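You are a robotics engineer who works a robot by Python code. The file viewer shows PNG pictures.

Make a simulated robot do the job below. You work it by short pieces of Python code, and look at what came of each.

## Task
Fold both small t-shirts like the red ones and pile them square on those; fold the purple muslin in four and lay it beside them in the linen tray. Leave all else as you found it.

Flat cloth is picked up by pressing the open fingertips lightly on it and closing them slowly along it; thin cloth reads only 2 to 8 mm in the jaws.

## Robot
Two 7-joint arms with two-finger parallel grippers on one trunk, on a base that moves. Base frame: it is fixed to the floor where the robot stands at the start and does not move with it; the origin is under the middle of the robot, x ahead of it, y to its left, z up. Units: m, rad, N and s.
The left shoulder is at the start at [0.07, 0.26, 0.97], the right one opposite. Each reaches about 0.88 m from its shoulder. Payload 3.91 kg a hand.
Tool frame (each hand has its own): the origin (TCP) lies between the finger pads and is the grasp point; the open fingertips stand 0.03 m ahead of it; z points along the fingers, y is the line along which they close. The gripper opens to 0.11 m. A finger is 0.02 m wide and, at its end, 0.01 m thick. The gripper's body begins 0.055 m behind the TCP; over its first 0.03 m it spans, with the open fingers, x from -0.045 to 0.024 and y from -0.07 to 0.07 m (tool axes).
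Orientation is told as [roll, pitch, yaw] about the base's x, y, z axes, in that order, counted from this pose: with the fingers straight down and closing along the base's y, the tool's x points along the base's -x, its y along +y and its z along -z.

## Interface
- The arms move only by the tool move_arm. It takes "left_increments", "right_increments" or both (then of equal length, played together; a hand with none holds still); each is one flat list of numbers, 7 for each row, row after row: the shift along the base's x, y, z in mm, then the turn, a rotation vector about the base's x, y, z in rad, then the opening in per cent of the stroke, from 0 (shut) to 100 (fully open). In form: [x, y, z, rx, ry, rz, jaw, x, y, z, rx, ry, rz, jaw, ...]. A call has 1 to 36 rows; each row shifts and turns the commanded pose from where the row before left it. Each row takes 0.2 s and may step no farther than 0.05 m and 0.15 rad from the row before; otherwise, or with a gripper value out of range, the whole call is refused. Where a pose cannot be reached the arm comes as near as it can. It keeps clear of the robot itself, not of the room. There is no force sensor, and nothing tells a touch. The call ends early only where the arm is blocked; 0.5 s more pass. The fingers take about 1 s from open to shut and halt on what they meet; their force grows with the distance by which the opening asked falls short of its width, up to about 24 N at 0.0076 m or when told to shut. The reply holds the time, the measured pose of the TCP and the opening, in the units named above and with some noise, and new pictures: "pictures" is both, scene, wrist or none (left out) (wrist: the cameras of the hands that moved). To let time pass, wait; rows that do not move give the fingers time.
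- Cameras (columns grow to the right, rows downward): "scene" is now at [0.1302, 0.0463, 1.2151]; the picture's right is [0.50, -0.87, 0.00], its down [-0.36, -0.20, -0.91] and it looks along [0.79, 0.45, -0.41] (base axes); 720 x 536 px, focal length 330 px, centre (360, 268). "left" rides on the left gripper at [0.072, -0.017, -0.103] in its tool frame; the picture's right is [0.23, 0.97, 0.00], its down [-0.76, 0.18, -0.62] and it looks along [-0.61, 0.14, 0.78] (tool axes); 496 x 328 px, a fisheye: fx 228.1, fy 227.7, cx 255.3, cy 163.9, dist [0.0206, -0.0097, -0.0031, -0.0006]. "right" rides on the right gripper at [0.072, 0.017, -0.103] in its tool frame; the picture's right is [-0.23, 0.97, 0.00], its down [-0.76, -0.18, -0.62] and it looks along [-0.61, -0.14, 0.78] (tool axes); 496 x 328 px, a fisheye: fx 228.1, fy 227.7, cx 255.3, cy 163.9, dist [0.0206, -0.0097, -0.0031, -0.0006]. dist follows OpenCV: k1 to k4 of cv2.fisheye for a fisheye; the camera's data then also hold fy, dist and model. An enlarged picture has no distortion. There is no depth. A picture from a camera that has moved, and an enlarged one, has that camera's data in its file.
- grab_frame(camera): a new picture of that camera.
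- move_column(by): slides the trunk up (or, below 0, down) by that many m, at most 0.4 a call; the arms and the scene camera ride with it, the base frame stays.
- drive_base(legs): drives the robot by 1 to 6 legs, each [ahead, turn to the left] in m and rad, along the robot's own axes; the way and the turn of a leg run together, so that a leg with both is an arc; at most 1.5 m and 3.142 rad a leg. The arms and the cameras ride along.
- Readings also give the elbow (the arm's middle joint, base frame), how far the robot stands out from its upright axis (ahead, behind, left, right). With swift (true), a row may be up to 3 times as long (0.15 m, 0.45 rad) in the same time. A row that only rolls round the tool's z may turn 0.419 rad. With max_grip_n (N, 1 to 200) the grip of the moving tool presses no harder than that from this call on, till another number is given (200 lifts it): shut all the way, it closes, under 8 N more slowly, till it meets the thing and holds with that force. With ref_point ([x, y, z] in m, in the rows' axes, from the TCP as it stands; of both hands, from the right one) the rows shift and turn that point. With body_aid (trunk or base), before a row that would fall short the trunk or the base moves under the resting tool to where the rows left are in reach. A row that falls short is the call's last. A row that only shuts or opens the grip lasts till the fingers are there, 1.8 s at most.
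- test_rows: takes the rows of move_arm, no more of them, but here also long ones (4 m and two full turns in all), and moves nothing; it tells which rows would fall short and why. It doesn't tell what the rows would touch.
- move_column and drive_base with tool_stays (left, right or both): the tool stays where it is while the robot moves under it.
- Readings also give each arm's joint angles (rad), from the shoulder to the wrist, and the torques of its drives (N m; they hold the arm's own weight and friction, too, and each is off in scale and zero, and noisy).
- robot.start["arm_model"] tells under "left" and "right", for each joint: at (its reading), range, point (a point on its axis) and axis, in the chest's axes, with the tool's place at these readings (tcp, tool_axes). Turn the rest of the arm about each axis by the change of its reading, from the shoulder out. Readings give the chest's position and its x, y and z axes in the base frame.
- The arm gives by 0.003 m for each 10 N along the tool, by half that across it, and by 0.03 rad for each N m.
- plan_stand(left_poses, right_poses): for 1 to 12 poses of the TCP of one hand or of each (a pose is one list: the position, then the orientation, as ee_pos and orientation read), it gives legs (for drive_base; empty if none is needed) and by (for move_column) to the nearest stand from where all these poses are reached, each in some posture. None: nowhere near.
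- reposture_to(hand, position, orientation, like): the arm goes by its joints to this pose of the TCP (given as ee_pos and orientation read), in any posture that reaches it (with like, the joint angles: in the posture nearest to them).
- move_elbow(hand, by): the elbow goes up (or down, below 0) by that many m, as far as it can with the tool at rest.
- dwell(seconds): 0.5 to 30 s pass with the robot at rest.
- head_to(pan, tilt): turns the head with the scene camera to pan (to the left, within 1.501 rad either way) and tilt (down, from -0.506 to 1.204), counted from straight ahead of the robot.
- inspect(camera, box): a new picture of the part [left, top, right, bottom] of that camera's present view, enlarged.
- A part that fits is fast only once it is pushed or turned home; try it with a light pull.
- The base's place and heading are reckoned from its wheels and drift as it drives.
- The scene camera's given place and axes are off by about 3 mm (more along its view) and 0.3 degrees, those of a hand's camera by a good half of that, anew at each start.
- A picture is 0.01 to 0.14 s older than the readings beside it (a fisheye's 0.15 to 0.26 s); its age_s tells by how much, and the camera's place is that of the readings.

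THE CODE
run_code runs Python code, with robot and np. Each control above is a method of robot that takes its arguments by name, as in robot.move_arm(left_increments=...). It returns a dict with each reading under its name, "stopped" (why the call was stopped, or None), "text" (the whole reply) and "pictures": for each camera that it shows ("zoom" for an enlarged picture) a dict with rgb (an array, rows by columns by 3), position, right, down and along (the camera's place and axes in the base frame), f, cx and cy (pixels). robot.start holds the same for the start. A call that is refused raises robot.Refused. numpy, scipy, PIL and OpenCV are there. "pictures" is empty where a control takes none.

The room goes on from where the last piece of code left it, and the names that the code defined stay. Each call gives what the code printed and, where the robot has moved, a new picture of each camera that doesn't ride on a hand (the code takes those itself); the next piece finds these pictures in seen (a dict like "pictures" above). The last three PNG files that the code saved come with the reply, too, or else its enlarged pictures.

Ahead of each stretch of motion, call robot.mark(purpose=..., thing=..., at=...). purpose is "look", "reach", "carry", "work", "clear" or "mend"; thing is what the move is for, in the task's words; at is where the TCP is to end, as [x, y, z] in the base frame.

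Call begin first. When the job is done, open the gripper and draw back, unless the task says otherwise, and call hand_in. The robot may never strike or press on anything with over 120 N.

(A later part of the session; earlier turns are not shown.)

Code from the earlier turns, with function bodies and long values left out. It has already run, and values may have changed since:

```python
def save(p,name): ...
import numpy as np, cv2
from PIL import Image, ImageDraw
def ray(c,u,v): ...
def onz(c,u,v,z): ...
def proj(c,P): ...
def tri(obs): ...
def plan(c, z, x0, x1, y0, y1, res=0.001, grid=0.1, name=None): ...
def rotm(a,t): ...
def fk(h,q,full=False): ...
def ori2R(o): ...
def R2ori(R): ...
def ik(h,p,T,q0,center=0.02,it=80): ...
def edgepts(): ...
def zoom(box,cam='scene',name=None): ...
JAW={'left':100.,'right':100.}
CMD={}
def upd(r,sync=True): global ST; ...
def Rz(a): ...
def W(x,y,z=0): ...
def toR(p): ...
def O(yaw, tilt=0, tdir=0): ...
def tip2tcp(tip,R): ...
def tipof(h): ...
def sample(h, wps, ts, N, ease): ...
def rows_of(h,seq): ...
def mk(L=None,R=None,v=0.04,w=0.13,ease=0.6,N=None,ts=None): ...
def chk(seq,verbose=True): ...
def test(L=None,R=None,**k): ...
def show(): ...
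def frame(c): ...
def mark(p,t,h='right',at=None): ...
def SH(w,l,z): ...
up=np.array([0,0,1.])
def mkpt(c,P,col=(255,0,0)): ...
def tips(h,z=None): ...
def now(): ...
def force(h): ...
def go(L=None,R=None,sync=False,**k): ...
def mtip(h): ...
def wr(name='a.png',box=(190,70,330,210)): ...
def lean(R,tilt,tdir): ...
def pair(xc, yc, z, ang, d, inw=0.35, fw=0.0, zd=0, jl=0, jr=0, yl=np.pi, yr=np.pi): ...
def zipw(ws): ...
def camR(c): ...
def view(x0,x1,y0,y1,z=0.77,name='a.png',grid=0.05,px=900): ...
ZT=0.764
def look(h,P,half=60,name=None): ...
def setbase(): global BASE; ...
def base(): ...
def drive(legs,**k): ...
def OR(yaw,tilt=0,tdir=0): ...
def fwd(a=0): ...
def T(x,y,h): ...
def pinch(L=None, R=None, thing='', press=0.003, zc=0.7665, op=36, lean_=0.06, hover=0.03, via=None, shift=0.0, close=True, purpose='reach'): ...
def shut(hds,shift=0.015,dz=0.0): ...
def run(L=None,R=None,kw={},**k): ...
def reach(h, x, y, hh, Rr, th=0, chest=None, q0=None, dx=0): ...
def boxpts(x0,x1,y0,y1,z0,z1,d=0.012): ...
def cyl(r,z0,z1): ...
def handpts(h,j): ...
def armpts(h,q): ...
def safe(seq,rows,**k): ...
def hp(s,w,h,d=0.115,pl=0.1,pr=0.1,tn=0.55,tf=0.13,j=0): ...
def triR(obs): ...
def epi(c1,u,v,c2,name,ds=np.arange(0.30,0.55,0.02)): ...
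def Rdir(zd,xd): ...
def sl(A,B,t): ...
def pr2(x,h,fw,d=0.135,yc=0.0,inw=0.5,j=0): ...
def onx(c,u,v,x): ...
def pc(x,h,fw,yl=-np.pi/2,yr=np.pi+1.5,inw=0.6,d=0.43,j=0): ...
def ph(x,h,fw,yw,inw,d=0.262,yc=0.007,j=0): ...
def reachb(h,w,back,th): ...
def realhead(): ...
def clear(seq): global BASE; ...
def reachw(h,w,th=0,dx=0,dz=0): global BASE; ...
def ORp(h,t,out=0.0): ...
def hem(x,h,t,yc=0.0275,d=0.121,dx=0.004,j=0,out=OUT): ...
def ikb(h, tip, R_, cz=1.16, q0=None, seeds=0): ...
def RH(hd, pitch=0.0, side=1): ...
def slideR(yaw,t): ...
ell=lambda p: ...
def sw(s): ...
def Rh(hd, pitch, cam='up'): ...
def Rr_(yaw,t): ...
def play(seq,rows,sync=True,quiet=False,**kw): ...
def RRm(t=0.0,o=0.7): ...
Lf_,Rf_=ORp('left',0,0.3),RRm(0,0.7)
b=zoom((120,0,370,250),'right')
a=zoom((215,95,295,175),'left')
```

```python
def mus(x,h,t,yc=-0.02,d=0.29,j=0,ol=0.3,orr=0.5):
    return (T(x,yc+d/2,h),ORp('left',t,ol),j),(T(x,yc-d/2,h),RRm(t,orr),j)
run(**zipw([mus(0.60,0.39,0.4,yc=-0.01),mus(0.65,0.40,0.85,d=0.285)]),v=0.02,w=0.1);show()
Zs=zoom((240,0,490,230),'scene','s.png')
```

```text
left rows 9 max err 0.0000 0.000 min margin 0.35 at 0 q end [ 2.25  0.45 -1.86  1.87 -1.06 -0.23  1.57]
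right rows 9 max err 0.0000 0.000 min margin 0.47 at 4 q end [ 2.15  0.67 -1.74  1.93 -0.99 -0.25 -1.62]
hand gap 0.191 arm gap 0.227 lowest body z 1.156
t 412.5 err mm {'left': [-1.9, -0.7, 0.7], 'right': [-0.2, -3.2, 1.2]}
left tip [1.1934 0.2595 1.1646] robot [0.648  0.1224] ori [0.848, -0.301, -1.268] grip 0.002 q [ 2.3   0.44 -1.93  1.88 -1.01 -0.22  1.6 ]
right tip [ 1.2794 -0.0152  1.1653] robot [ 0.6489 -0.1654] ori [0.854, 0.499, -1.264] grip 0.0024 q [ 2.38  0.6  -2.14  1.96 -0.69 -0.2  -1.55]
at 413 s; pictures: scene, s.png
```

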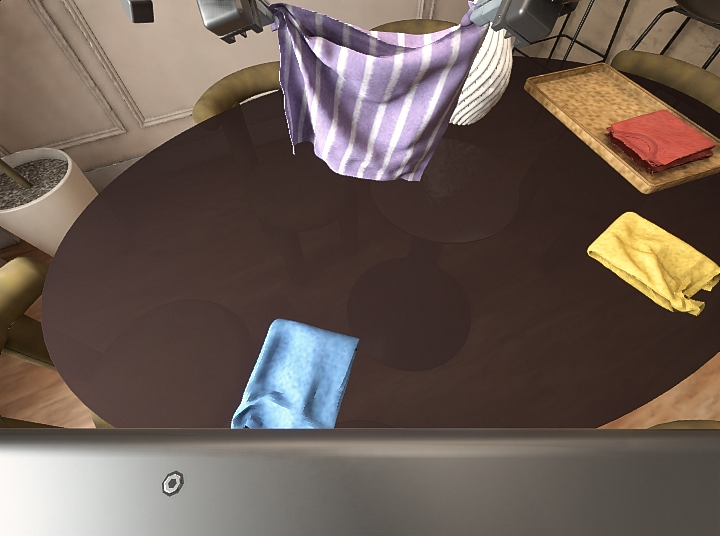

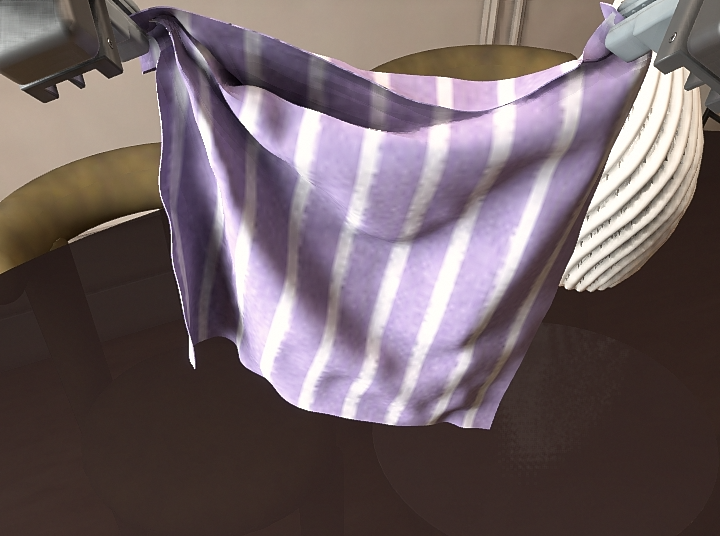

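```python
rows=[[0,0,50],[0,0,-110],[0,0,110],[0,0,-110],[0,0,60]]
inc=[float(x) for r_ in rows for x in r_+[0,0,0,0]]
r=robot.move_arm(left_increments=inc,right_increments=inc,swift=True);upd(r,False);print(r['stopped'],r['time'],'out of reach' in r['text']);show()
r=robot.dwell(seconds=1.0);upd(r,False)
Zs=zoom((240,0,490,230),'scene','s.png')
```

```text
None 416.3 False
left tip [1.1963 0.2564 1.1574] robot [0.6498 0.1186] ori [0.85, -0.299, -1.27] grip 0.002 q [ 2.29  0.44 -1.93  1.88 -1.   -0.23  1.6 ]
right tip [ 1.2834 -0.0126  1.1624] robot [ 0.6534 -0.1642] ori [0.852, 0.501, -1.267] grip 0.0024 q [ 2.38  0.6  -2.14  1.94 -0.68 -0.19 -1.56]
at 418 s; pictures: scene, s.png
```

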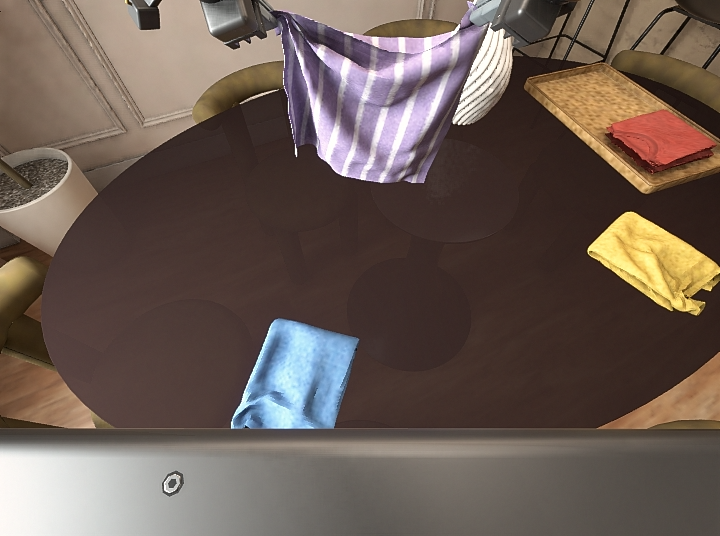

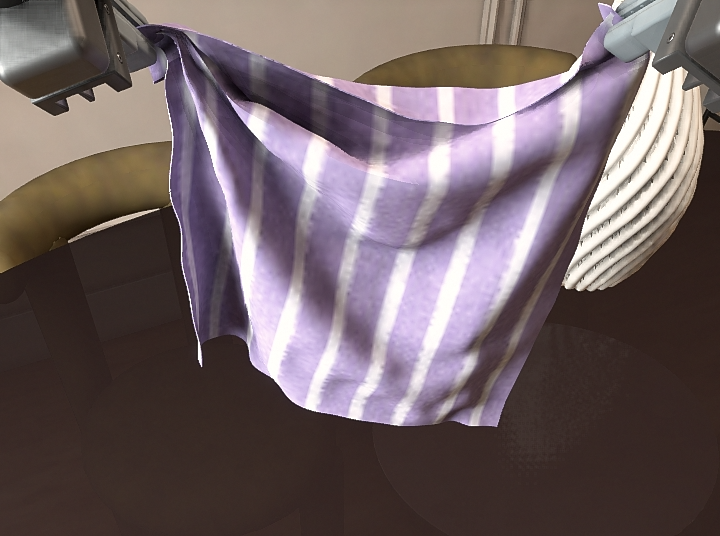

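```python
def mus2(x,yc,h,t,ang=0,d=0.285,jl=0,jr=0,ol=0.3,orr=0.5):
    e=np.array([-np.sin(ang),np.cos(ang)])*d/2
    return (T(x+e[0],yc+e[1],h),Rz(ang)@ORp('left',t,ol),jl),(T(x-e[0],yc-e[1],h),Rz(ang)@RRm(t,orr),jr)
mark('work','purple muslin',at=T(0.38,-0.24,0.045))
ws=[mus2(0.665,-0.10,0.33,0.6,-0.15),mus2(0.63,-0.16,0.25,0.45,-0.25),mus2(0.55,-0.14,0.14,0.35,-0.3),mus2(0.47,-0.115,0.05,0.3,-0.3,d=0.29),mus2(0.425,-0.10,0.016,0.25,-0.3,d=0.293)]
run(**zipw(ws),v=0.028,w=0.1);show()
Zm=view(0.3,0.8,-0.42,0.15,ZT+0.005,'v.png')
```

```text
left rows 21 max err 0.0000 0.000 min margin 0.44 at 0 q end [ 1.47  0.37 -1.82  1.96 -0.96 -0.34  1.21]
right rows 21 max err 0.0000 0.000 min margin 0.07 at 20 q end [ 1.09  1.13 -1.6   2.44 -0.78 -0.67 -1.86]
hand gap 0.193 arm gap 0.229 lowest body z 0.826
t 423.1 err mm {'left': [0.7, -1.4, 2.4], 'right': [1.2, -0.6, 2.3]}
left tip [1.0469 0.1261 0.7825] robot [0.4686 0.0383] ori [0.252, -0.306, -1.567] grip 0.002 q [ 1.66  0.3  -2.11  1.98 -0.7  -0.29  1.29]
right tip [ 1.0474 -0.1659  0.7823] robot [ 0.3826 -0.2408] ori [0.249, 0.502, -1.571] grip 0.0024 q [ 1.48  1.08 -2.15  2.43 -0.48 -0.68 -1.91]
at 423 s; pictures: scene, v.png
```

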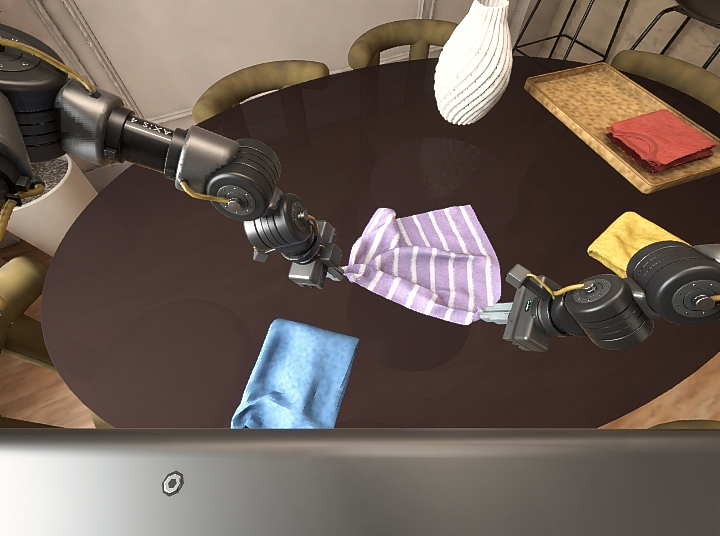

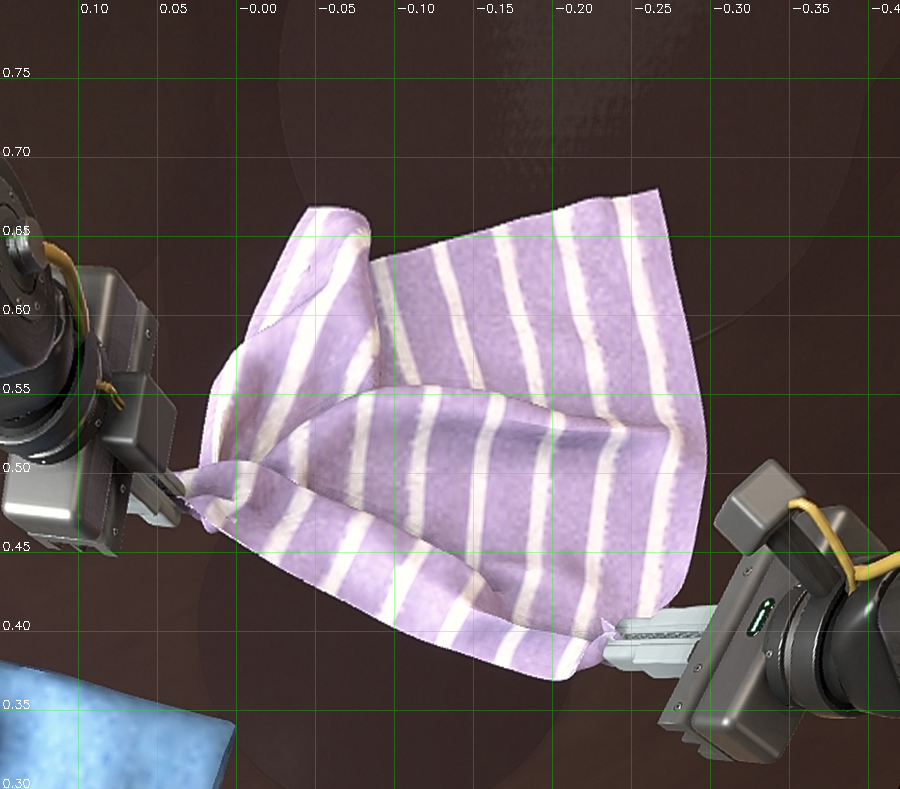

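```python
Zs=zoom((335,195,425,295),'scene','s.png')
a=zoom((190,60,400,270),'left');Image.fromarray(a['rgb']).resize((992,992),Image.LANCZOS).save('lz.png')
c2=frame('right');Image.fromarray(c2['rgb']).resize((992,656),Image.LANCZOS).save('r.png')
```

```text
at 423 s; pictures: s.png, lz.png, r.png
```

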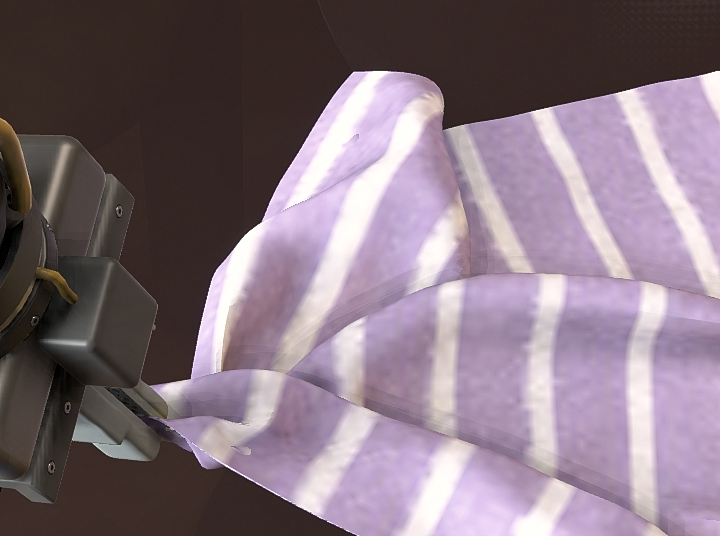

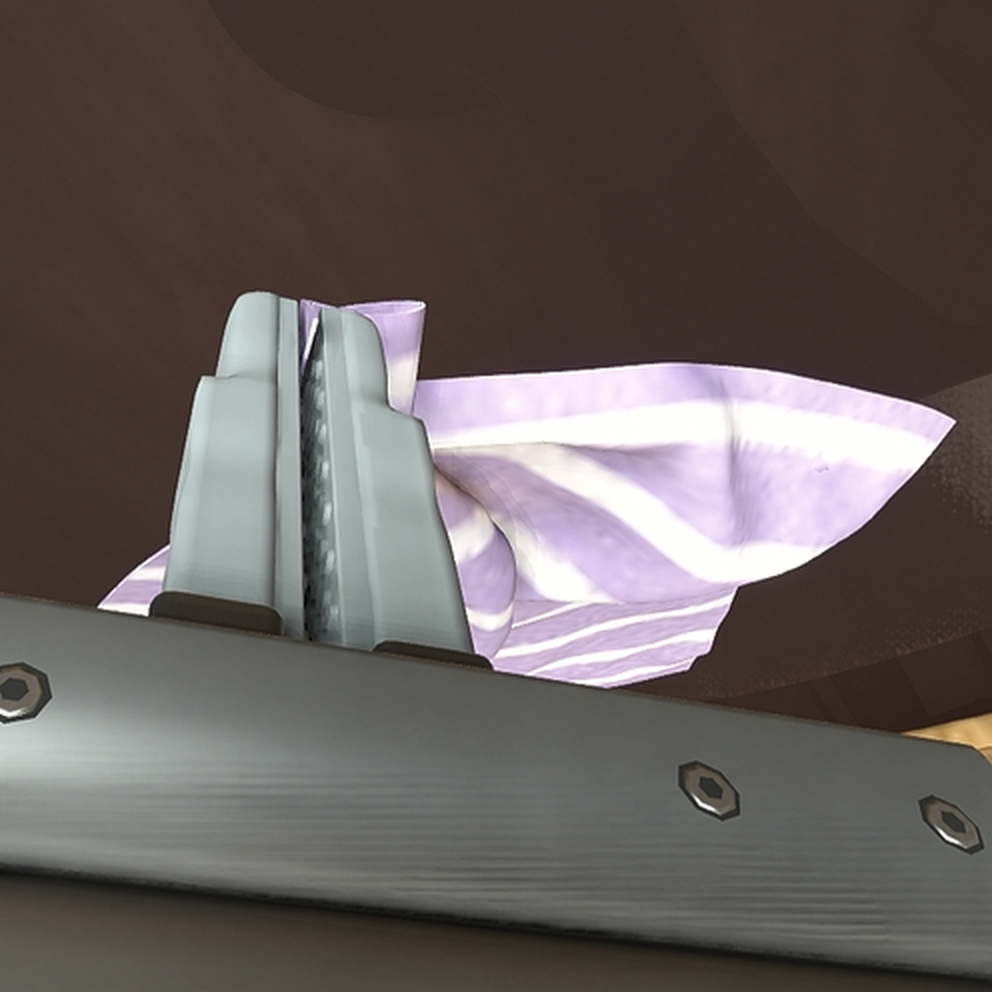

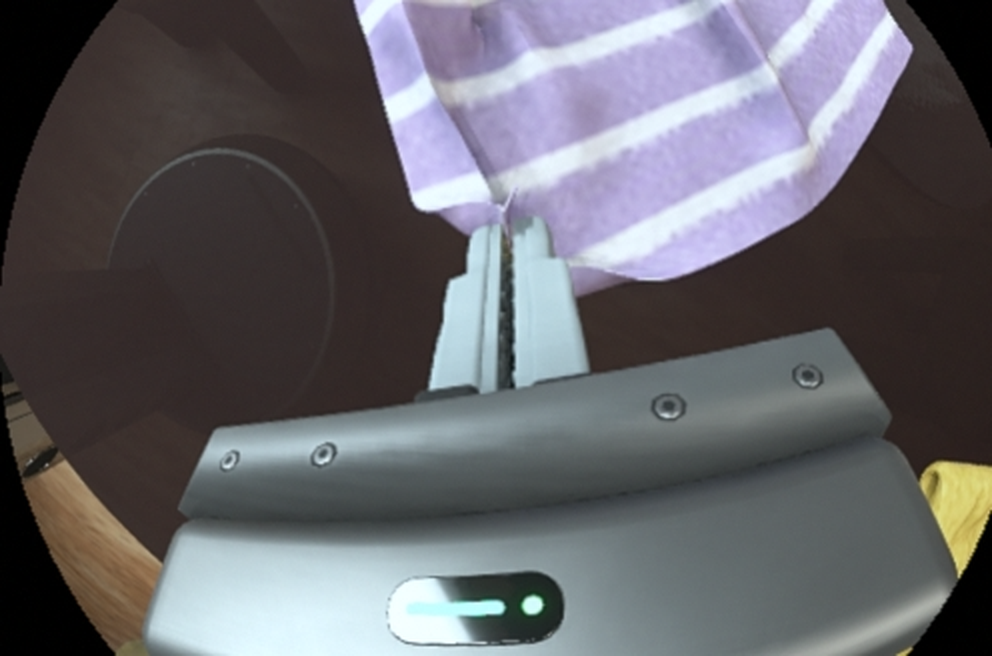

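```python
print(triR([(Zs,353,72),(a,955/2,420/2)]))
print('edge mid',triR([(Zs,262,222),(a,700/2,363/2)]))
print('cross',triR([(Zs,438,92),(a,745/2,582/2)]))
for uv in((320,120),(290,170)): 
    o,d=ray(Zs,*uv);print([(toR(o+d*(z-o[2])/d[2]).round(3),(proj(a,o+d*(z-o[2])/d[2])*2).round(0)) for z in(0.77,0.785,0.80)])
```

```text
(array([ 0.6656, -0.046 ,  0.77  ]), [0.0006, 0.0006])
edge mid (array([ 0.5758, -0.0056,  0.769 ]), [0.0051, 0.0051])
cross (array([ 0.6139, -0.0803,  0.8008]), [0.0095, 0.0095])
[(array([ 0.638, -0.03 ,  0.77 ]), array([902., 400.])), (array([ 0.625, -0.03 ,  0.785]), array([887., 451.])), (array([ 0.612, -0.029,  0.8  ]), array([870., 507.]))]
[(array([ 0.61 , -0.017,  0.77 ]), array([831., 383.])), (array([ 0.597, -0.017,  0.785]), array([814., 437.])), (array([ 0.585, -0.016,  0.8  ]), array([795., 496.]))]
at 423 s; pictures: none, as the robot has not moved
```

```python
R0r=CMD['right'][1];t0=tipof('right')
Rc=lean(OR(np.pi-0.48,0.1,-0.48),0.04,base()[1]-2.05)
pc_=(0.650,-0.0475)
mark('mend','purple muslin',at=T(*pc_,0.03))
run(R=[(t0+0.002*up,R0r,18),(t0-0.03*R0r[:,2]+0.012*up,R0r,24),(T(0.46,-0.22,0.11),sl(R0r,Rc,0.4),27),(T(0.62,-0.07,0.09),sl(R0r,Rc,0.95),27),(T(*pc_,0.045),Rc,27),(T(*pc_,0.0015),Rc,27)],ts=[0,2,4,10,17,19.5,23],ease=0.2);show()
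z=zoom((170,60,340,230),'right','rz.png')
Zm=view(0.3,0.8,-0.42,0.15,ZT+0.005,'v.png')
```

```text
right rows 24 max err 0.0299 0.079 min margin 0.00 at 3 q end [ 1.54 -0.25 -2.24  0.64 -1.15  0.39 -0.09]
Traceback (most recent call last):
  File "code178", line 5, in <module>
    run(R=[(t0+0.002*up,R0r,18),(t0-0.03*R0r[:,2]+0.012*up,R0r,24),(T(0.46,-0.22,0.11),sl(R0r,Rc,0.4),27),(T(0.62,-0.07,0.09),sl(R0r,Rc,0.95),27),(T(*pc_,0.045),Rc,27),(T(*pc_,0.0015),Rc,27)],ts=[0,2,4,10,17,19.5,23],ease=0.2);show()
    ~~~^^^^^^^^^^^^^^^^^^^^^^^^^^^^^^^^^^^^^^^^^^^^^^^^^^^^^^^^^^^^^^^^^^^^^^^^^^^^^^^^^^^^^^^^^^^^^^^^^^^^^^^^^^^^^^^^^^^^^^^^^^^^^^^^^^^^^^^^^^^^^^^^^^^^^^^^^^^^^^^^^^^^^^^^^^^^^^^^^^^^^^^^^^^^^^^^^^^^^^^^^^^^^^^^^^^^^^^^^^^
  File "code46", line 9, in run
    seq,rows=mk(L,R,**k);return safe(seq,rows,**kw)
                                ~~~~^^^^^^^^^^^^^^^
  File "code52", line 29, in safe
    if o[:,0].max()>0.002 or o[:,1].max()>0.02: raise RuntimeError('reach '+h)
                                                ^^^^^^^^^^^^^^^^^^^^^^^^^^^^^^
RuntimeError: reach right
at 423 s; pictures: none, as the robot has not moved
```

```python
Rup=Rz(-0.3)@RRm(0.0,0.3)
run(R=[(t0+0.002*up,R0r,18),(T(0.388,-0.25,0.05),sl(R0r,Rup,0.8),24),(T(0.47,-0.21,0.10),sl(Rup,Rc,0.3),27),(T(0.62,-0.07,0.09),sl(Rup,Rc,0.95),27),(T(*pc_,0.045),Rc,27),(T(*pc_,0.0015),Rc,27)],ts=[0,2,5,9.5,17,19.5,23],ease=0.2);show()
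z=zoom((170,60,340,230),'right','rz.png')
Zm=view(0.3,0.8,-0.42,0.15,ZT+0.005,'v.png')
```

```text
right rows 27 max err 0.0000 0.000 min margin 0.07 at 2 q end [ 1.54 -0.25 -2.24  0.64 -1.15  0.39 -0.1 ]
hand gap 0.082 arm gap 0.097 lowest body z 0.826
t 434.1 err mm {'right': [0.4, -0.4, 2.1]}
left tip [1.0468 0.126  0.7821] robot [0.4684 0.0382] ori [0.252, -0.306, -1.567] grip 0.002 q [ 1.65  0.3  -2.11  1.98 -0.7  -0.29  1.29]
right tip [1.2461 0.0975 0.7676] robot [ 0.6503 -0.048 ] ori [0.038, 0.1, 2.971] grip 0.029 q [ 1.54 -0.24 -2.22  0.64 -1.16  0.38 -0.11]
at 434 s; pictures: scene, rz.png, v.png
```

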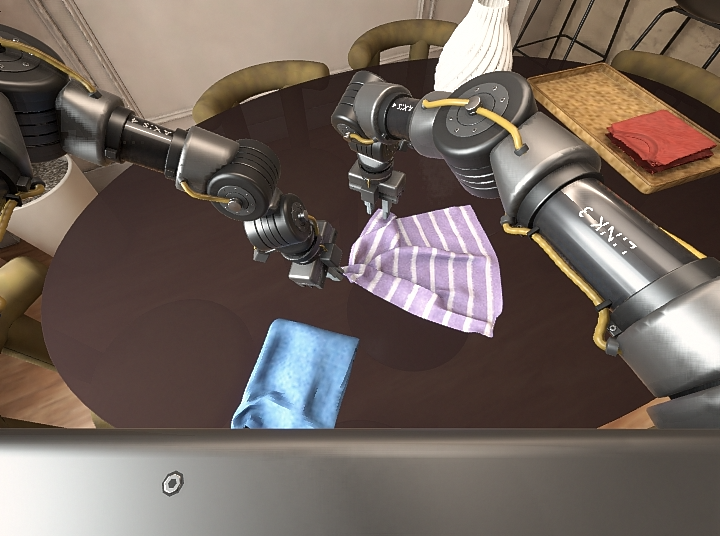

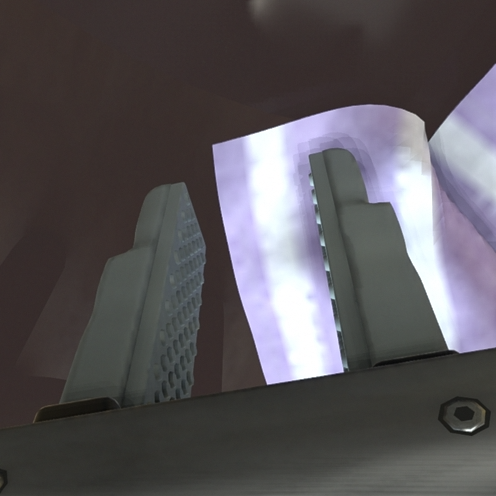

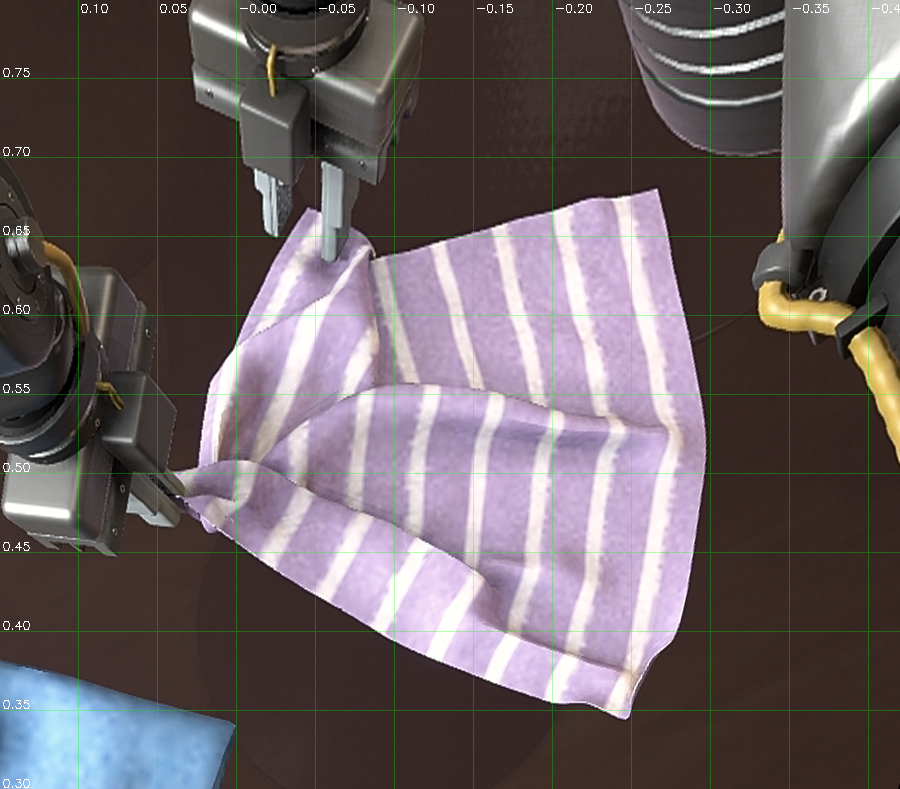

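```python
shut({'right':-2.05},0.008,-0.0005)
z=zoom((170,60,340,230),'right','rz.png')
```

```text
t 435.8 err mm {'right': [0.6, -0.2, 3.3]}
left tip [1.0465 0.1258 0.7822] robot [0.4681 0.0381] ori [0.252, -0.306, -1.567] grip 0.002 q [ 1.65  0.3  -2.11  1.98 -0.7  -0.29  1.29]
right tip [1.2448 0.0898 0.7685] robot [ 0.6468 -0.0549] ori [0.039, 0.1, 2.971] grip 0.0073 q [ 1.55 -0.21 -2.19  0.7  -1.16  0.34 -0.09]
at 436 s; pictures: scene, rz.png
```

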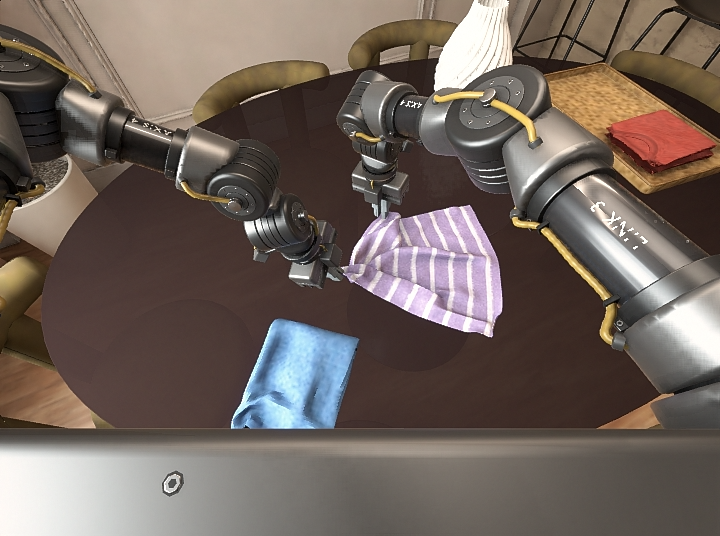

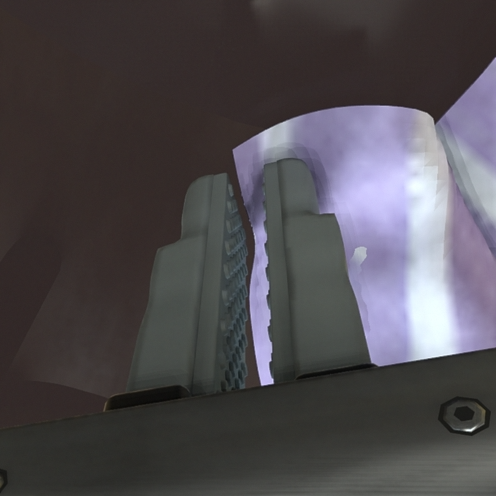

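```python
r=robot.dwell(seconds=0.6);upd(r,False);show()
z=zoom((190,70,310,190),'right');Image.fromarray(z['rgb']).resize((800,800),Image.LANCZOS).save('rz.png')
a=look('left',W(0.65,-0.05,0.775),30,'lz.png')
```

```text
left tip [1.0466 0.1258 0.7823] robot [0.4682 0.0381] ori [0.252, -0.306, -1.567] grip 0.002 q [ 1.65  0.3  -2.11  1.98 -0.7  -0.29  1.29]
right tip [1.2447 0.0898 0.7685] robot [ 0.6467 -0.0548] ori [0.039, 0.1, 2.971] grip 0.0073 q [ 1.55 -0.21 -2.19  0.7  -1.16  0.34 -0.09]
at 437 s; pictures: scene, rz.png, lz.png
```

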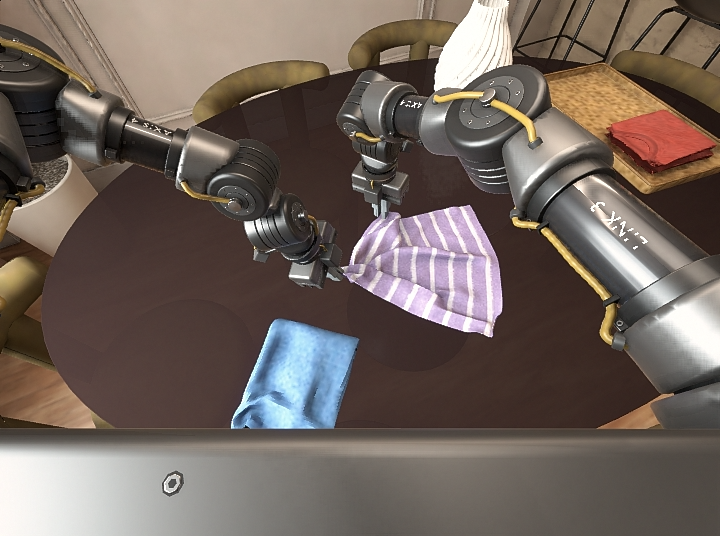

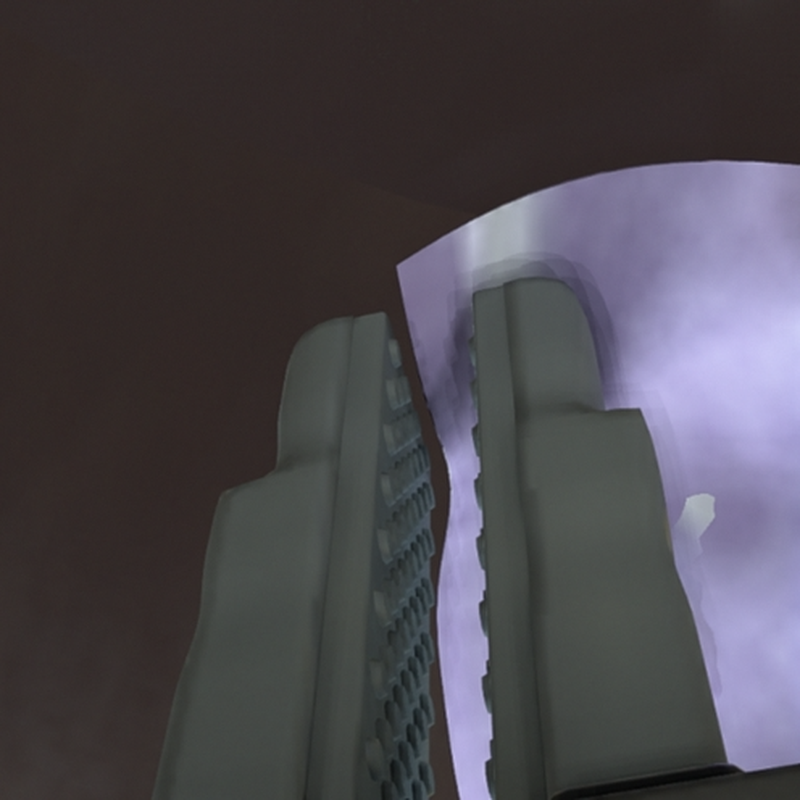

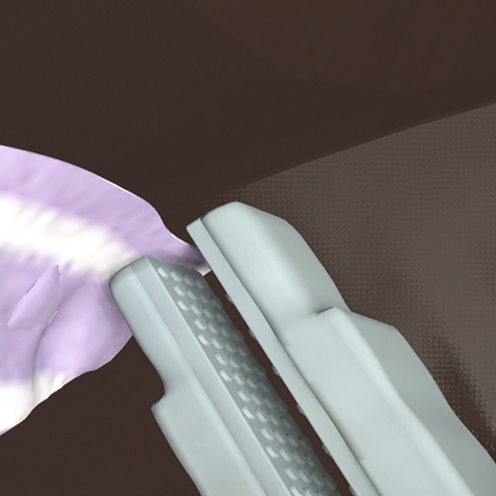

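```python
run(R=[(tipof('right')+0.022*up,Rc,0)],v=0.01);show()
z=zoom((190,70,310,190),'right');Image.fromarray(z['rgb']).resize((800,800),Image.LANCZOS).save('rz.png')
a=look('left',W(0.65,-0.05,0.785),30,'lz.png')
```

```text
right rows 3 max err 0.0000 0.000 min margin 0.20 at 0 q end [ 1.59 -0.19 -2.16  0.76 -1.19  0.33 -0.07]
hand gap 0.083 arm gap 0.102 lowest body z 0.835
t 437.6 err mm {'right': [0.1, -1.6, 1.1]}
left tip [1.0468 0.1259 0.7822] robot [0.4684 0.0381] ori [0.252, -0.306, -1.567] grip 0.002 q [ 1.65  0.3  -2.11  1.98 -0.7  -0.29  1.29]
right tip [1.2442 0.0884 0.7883] robot [ 0.6458 -0.0561] ori [0.041, 0.097, 2.97] grip 0.0018 q [ 1.59 -0.18 -2.15  0.76 -1.19  0.33 -0.08]
at 440 s; pictures: scene, rz.png, lz.png
```

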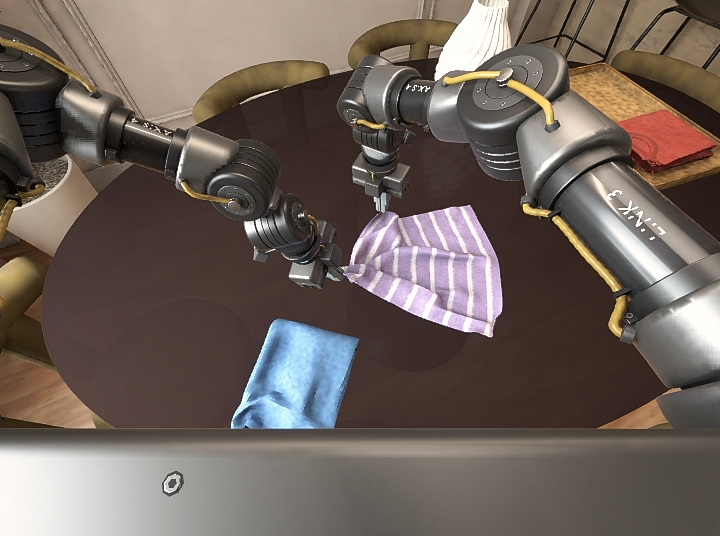

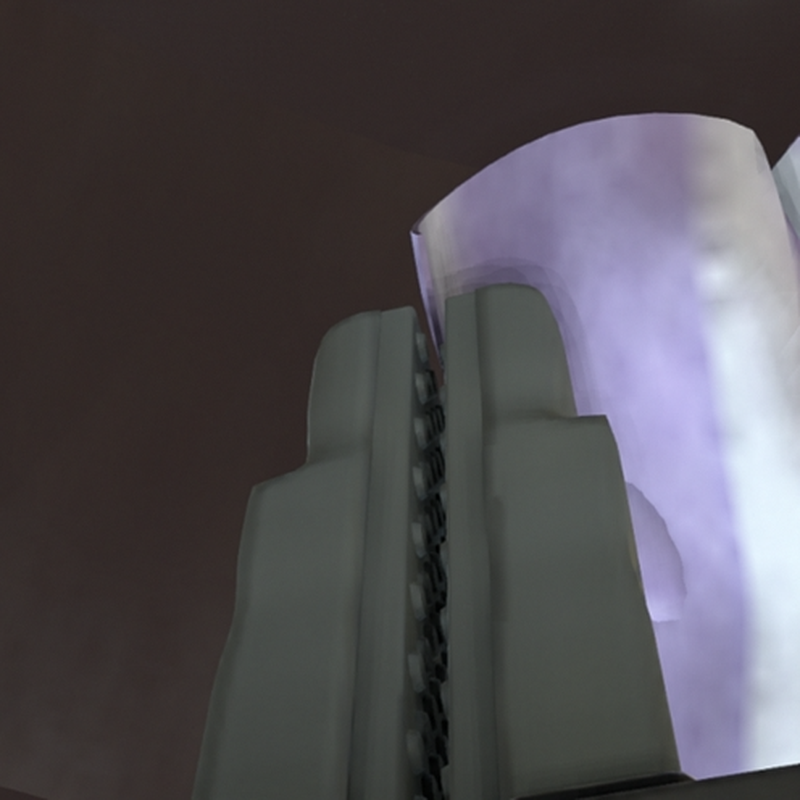

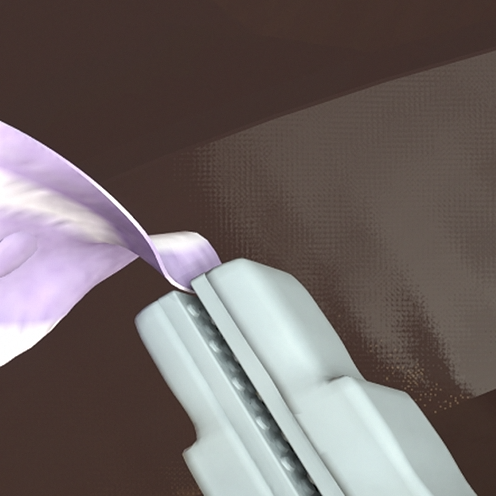

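```python
def RLm(t=0.0,o=0.6,yaw=np.pi/2): return lean(lean(OR(yaw),t,base()[1]),o,base()[1]-np.pi/2)
Lw=[(T(0.475,0.045,0.07),RLm(0.15,0.3,3*np.pi/2-0.7),0),(T(0.50,0.06,0.18),RLm(0.1,0.35,np.pi),0),(T(0.525,0.085,0.29),RLm(0.05,0.45,np.pi/2+0.7),0),(T(0.54,0.10,0.38),RLm(0,0.6),0)]
Rf_=ORp('right',0,0.25)
Rw=[(T(0.64,-0.075,0.08),sl(Rc,Rf_,0.15),0),(T(0.615,-0.115,0.18),sl(Rc,Rf_,0.45),0),(T(0.575,-0.135,0.29),sl(Rc,Rf_,0.8),0),(T(0.55,-0.135,0.38),Rf_,0)]
run(L=Lw,R=Rw,v=0.025,w=0.13);show()
Zs=zoom((240,0,490,250),'scene','s.png')
a=zoom((130,0,380,250),'left');b=zoom((120,0,370,250),'right');Image.fromarray(np.hstack([a['rgb'],b['rgb']])).save('w.png')
```

```text
left rows 26 max err 0.0000 0.000 min margin 0.47 at 5 q end [ 2.18  0.56 -1.8   1.65 -0.95  0.74 -1.72]
right rows 26 max err 0.0000 0.000 min margin 0.23 at 0 q end [ 2.38  0.33 -2.1   1.5  -1.1   0.87  1.26]
hand gap 0.086 arm gap 0.110 lowest body z 0.842
t 448.7 err mm {'left': [-1.5, -3.7, 1.7], 'right': [-2.7, 0.2, 1.4]}
left tip [1.0954 0.2023 1.1459] robot [0.5375 0.0968] ori [-0.004, 0.607, 1.863] grip 0.002 q [ 2.38  0.51 -2.18  1.7  -0.54  0.82 -1.54]
right tip [ 1.1733 -0.0149  1.1455] robot [ 0.5475 -0.1338] ori [-0.001, -0.258, 1.872] grip 0.0017 q [ 2.33  0.35 -2.    1.49 -1.2   0.83  1.23]
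at 451 s; pictures: scene, s.png, w.png
```

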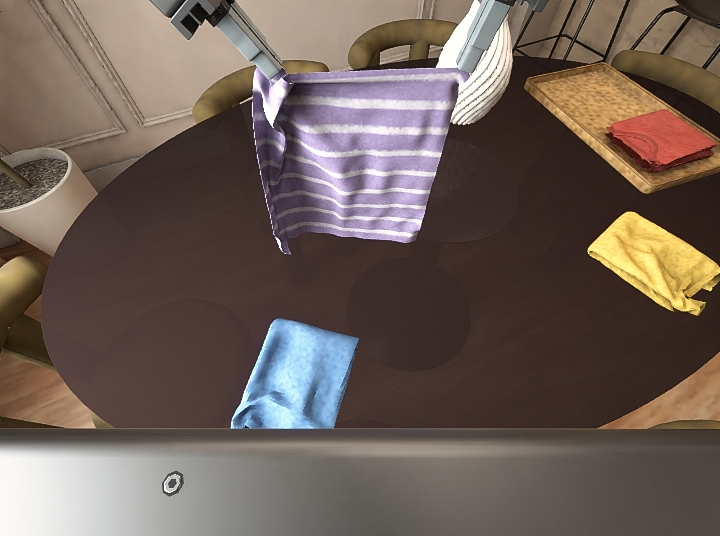

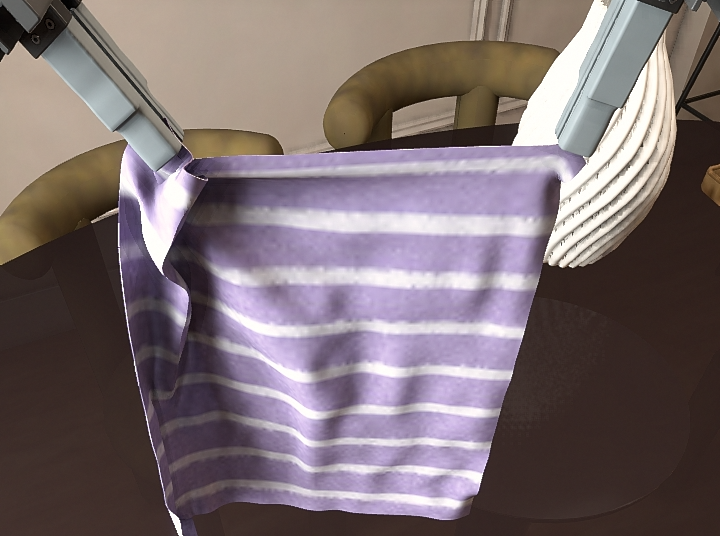

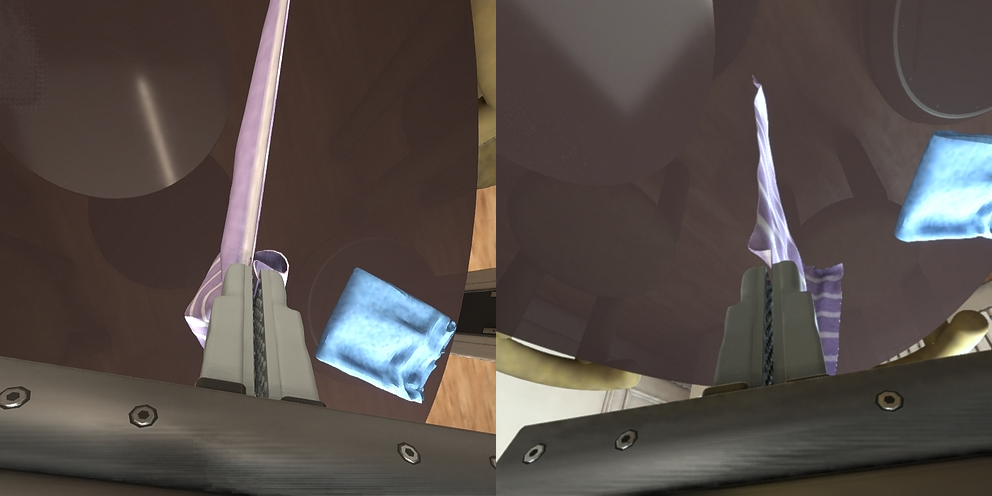

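```python
Zs2=zoom((245,55,315,125),'scene','s.png')
a=zoom((220,100,300,180),'left');Image.fromarray(a['rgb']).resize((800,800),Image.LANCZOS).save('lz.png')
b=look('right',mtip('left'),25);Image.fromarray(b['rgb']).resize((800,800),Image.LANCZOS).save('rz.png');show()
```

```text
left tip [1.0954 0.2023 1.1459] robot [0.5375 0.0968] ori [-0.004, 0.607, 1.863] grip 0.002 q [ 2.38  0.51 -2.18  1.7  -0.54  0.82 -1.54]
right tip [ 1.1733 -0.0149  1.1455] robot [ 0.5475 -0.1338] ori [-0.001, -0.258, 1.872] grip 0.0017 q [ 2.33  0.35 -2.    1.49 -1.2   0.83  1.23]
at 457 s; pictures: s.png, lz.png, rz.png
```

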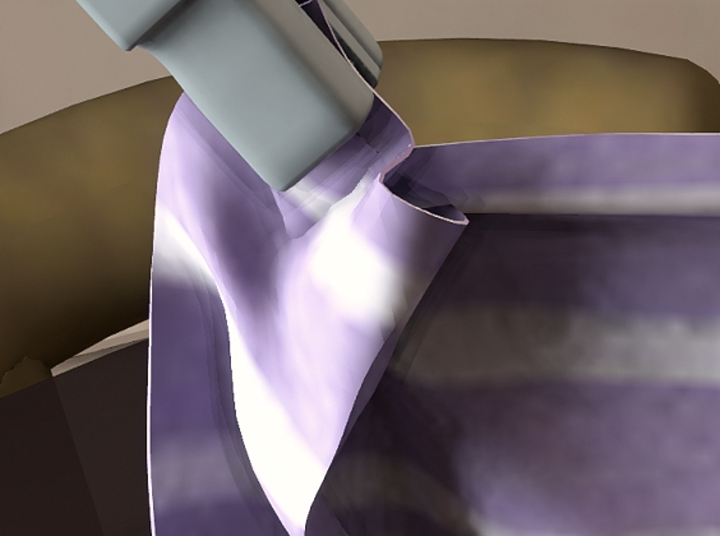

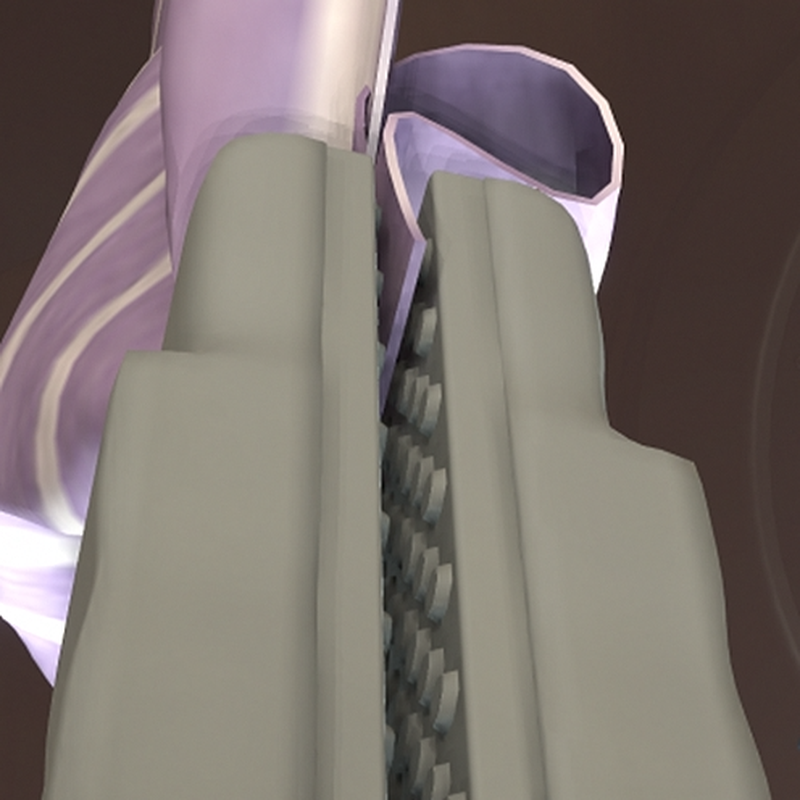

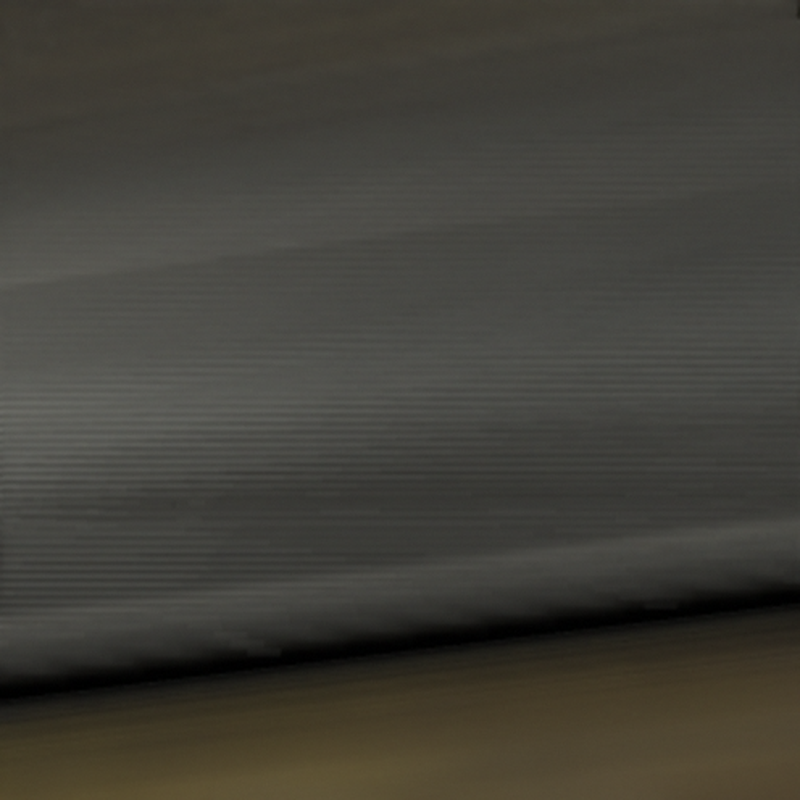

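```python
mark('mend','purple muslin',at=W(0.66*np.cos(-.3)+0.15*np.sin(-.3),0.66*np.sin(-.3)-0.15*np.cos(-.3),ZT+0.05))
drive([[0,-0.27]]);JAW['left']=JAW['right']=0.;show()
def mus3(x,yc,h,t,d=0.228,j=0,ol=0.6,orr=0.25):
    return (T(x,yc+d/2,h),RLm(t,ol),j),(T(x,yc-d/2,h),ORp('right',t,orr),j)
for w in(mus3(0.42,0.03,0.35,0),mus3(0.5,-0.02,0.24,-0.15),mus3(0.6,-0.05,0.1,-0.15),mus3(0.675,-0.06,0.016,-0.1),mus3(0.675,-0.06,0.016,0.05)):
    print(reachw('left',w[0]),reachw('right',w[1]))
Zm=view(0.2,0.8,-0.35,0.35,ZT+0.005,'v.png')
```

```text
t 458.9 base [0.6091, -0.0513, 0.033] (array([ 0.611 , -0.0507,  1.1588]), np.float64(0.030705703846863722))
left tip [1.1458 0.064  1.1467] robot [0.5381 0.0982] ori [-0.003, 0.605, 1.593] grip 0.002 q [ 2.38  0.51 -2.18  1.7  -0.54  0.82 -1.55]
right tip [ 1.1637 -0.1673  1.1454] robot [ 0.5489 -0.1336] ori [-0.001, -0.262, 1.602] grip 0.0017 q [ 2.33  0.35 -2.    1.49 -1.2   0.83  1.22]
0.34 e2.18 0.42 e2.05
0.61 e1.82 0.41 e1.77
0.59 e1.26 0.40 e1.24
0.36 e0.64 0.22 e0.59
0.58 e0.94 0.45 e0.91
at 461 s; pictures: scene, v.png
```

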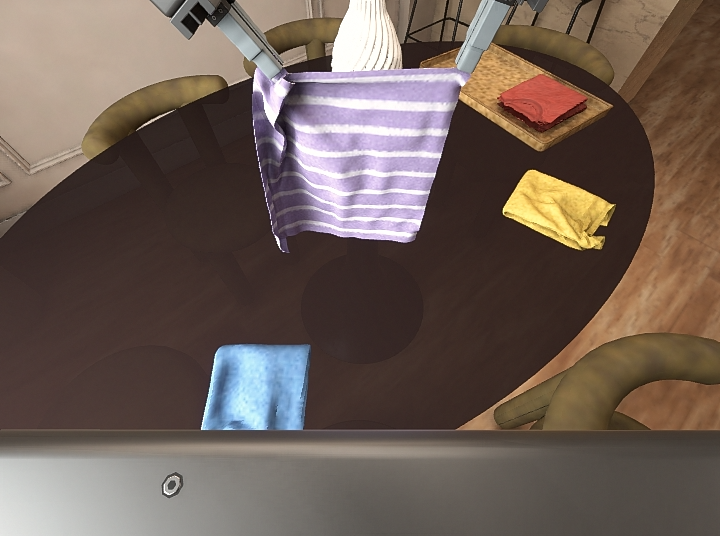

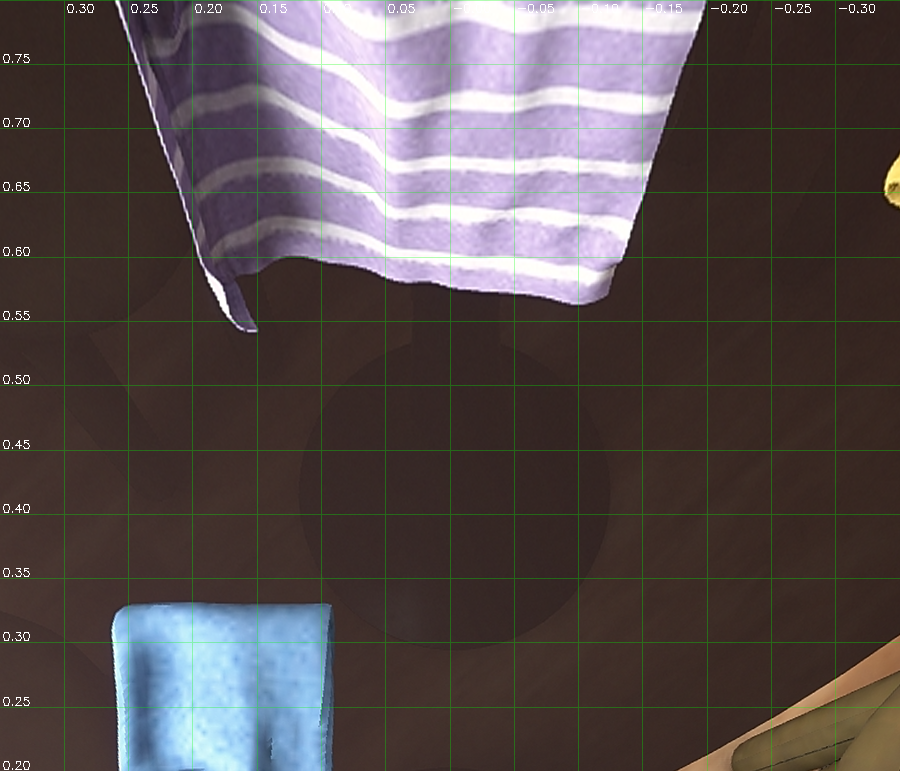

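```python
ws=[mus3(0.47,0.03,0.375,0),mus3(0.43,0.045,0.335,0),mus3(0.45,-0.02,0.295,-0.1),mus3(0.53,-0.07,0.21,-0.12),mus3(0.63,-0.085,0.10,-0.05),mus3(0.70,-0.085,0.022,0.12,ol=0.65)]
run(**zipw(ws),v=0.026,w=0.1);show()
Zm=view(0.28,0.78,-0.28,0.22,ZT+0.005,'v.png')
```

```text
left rows 27 max err 0.0000 0.000 min margin 0.36 at 7 q end [ 1.43  0.16 -1.88  0.82 -0.65  0.5  -2.22]
right rows 27 max err 0.0000 0.000 min margin 0.34 at 0 q end [ 1.54  0.28 -1.95  0.85 -1.    0.35  0.7 ]
hand gap 0.177 arm gap 0.212 lowest body z 0.825
t 469.9 err mm {'left': [-1.2, 1.1, -0.7], 'right': [-1.5, 2.7, -0.7]}
left tip [1.3083 0.0006 0.7854] robot [0.6986 0.0299] ori [-0.115, 0.659, 1.597] grip 0.0023 q [ 1.53  0.15 -2.25  0.91 -0.26  0.59 -1.87]
right tip [ 1.3152 -0.2254  0.7853] robot [ 0.6986 -0.1963] ori [-0.119, -0.249, 1.603] grip 0.0017 q [ 1.61  0.27 -2.19  0.94 -0.79  0.46  0.88]
at 470 s; pictures: scene, v.png
```

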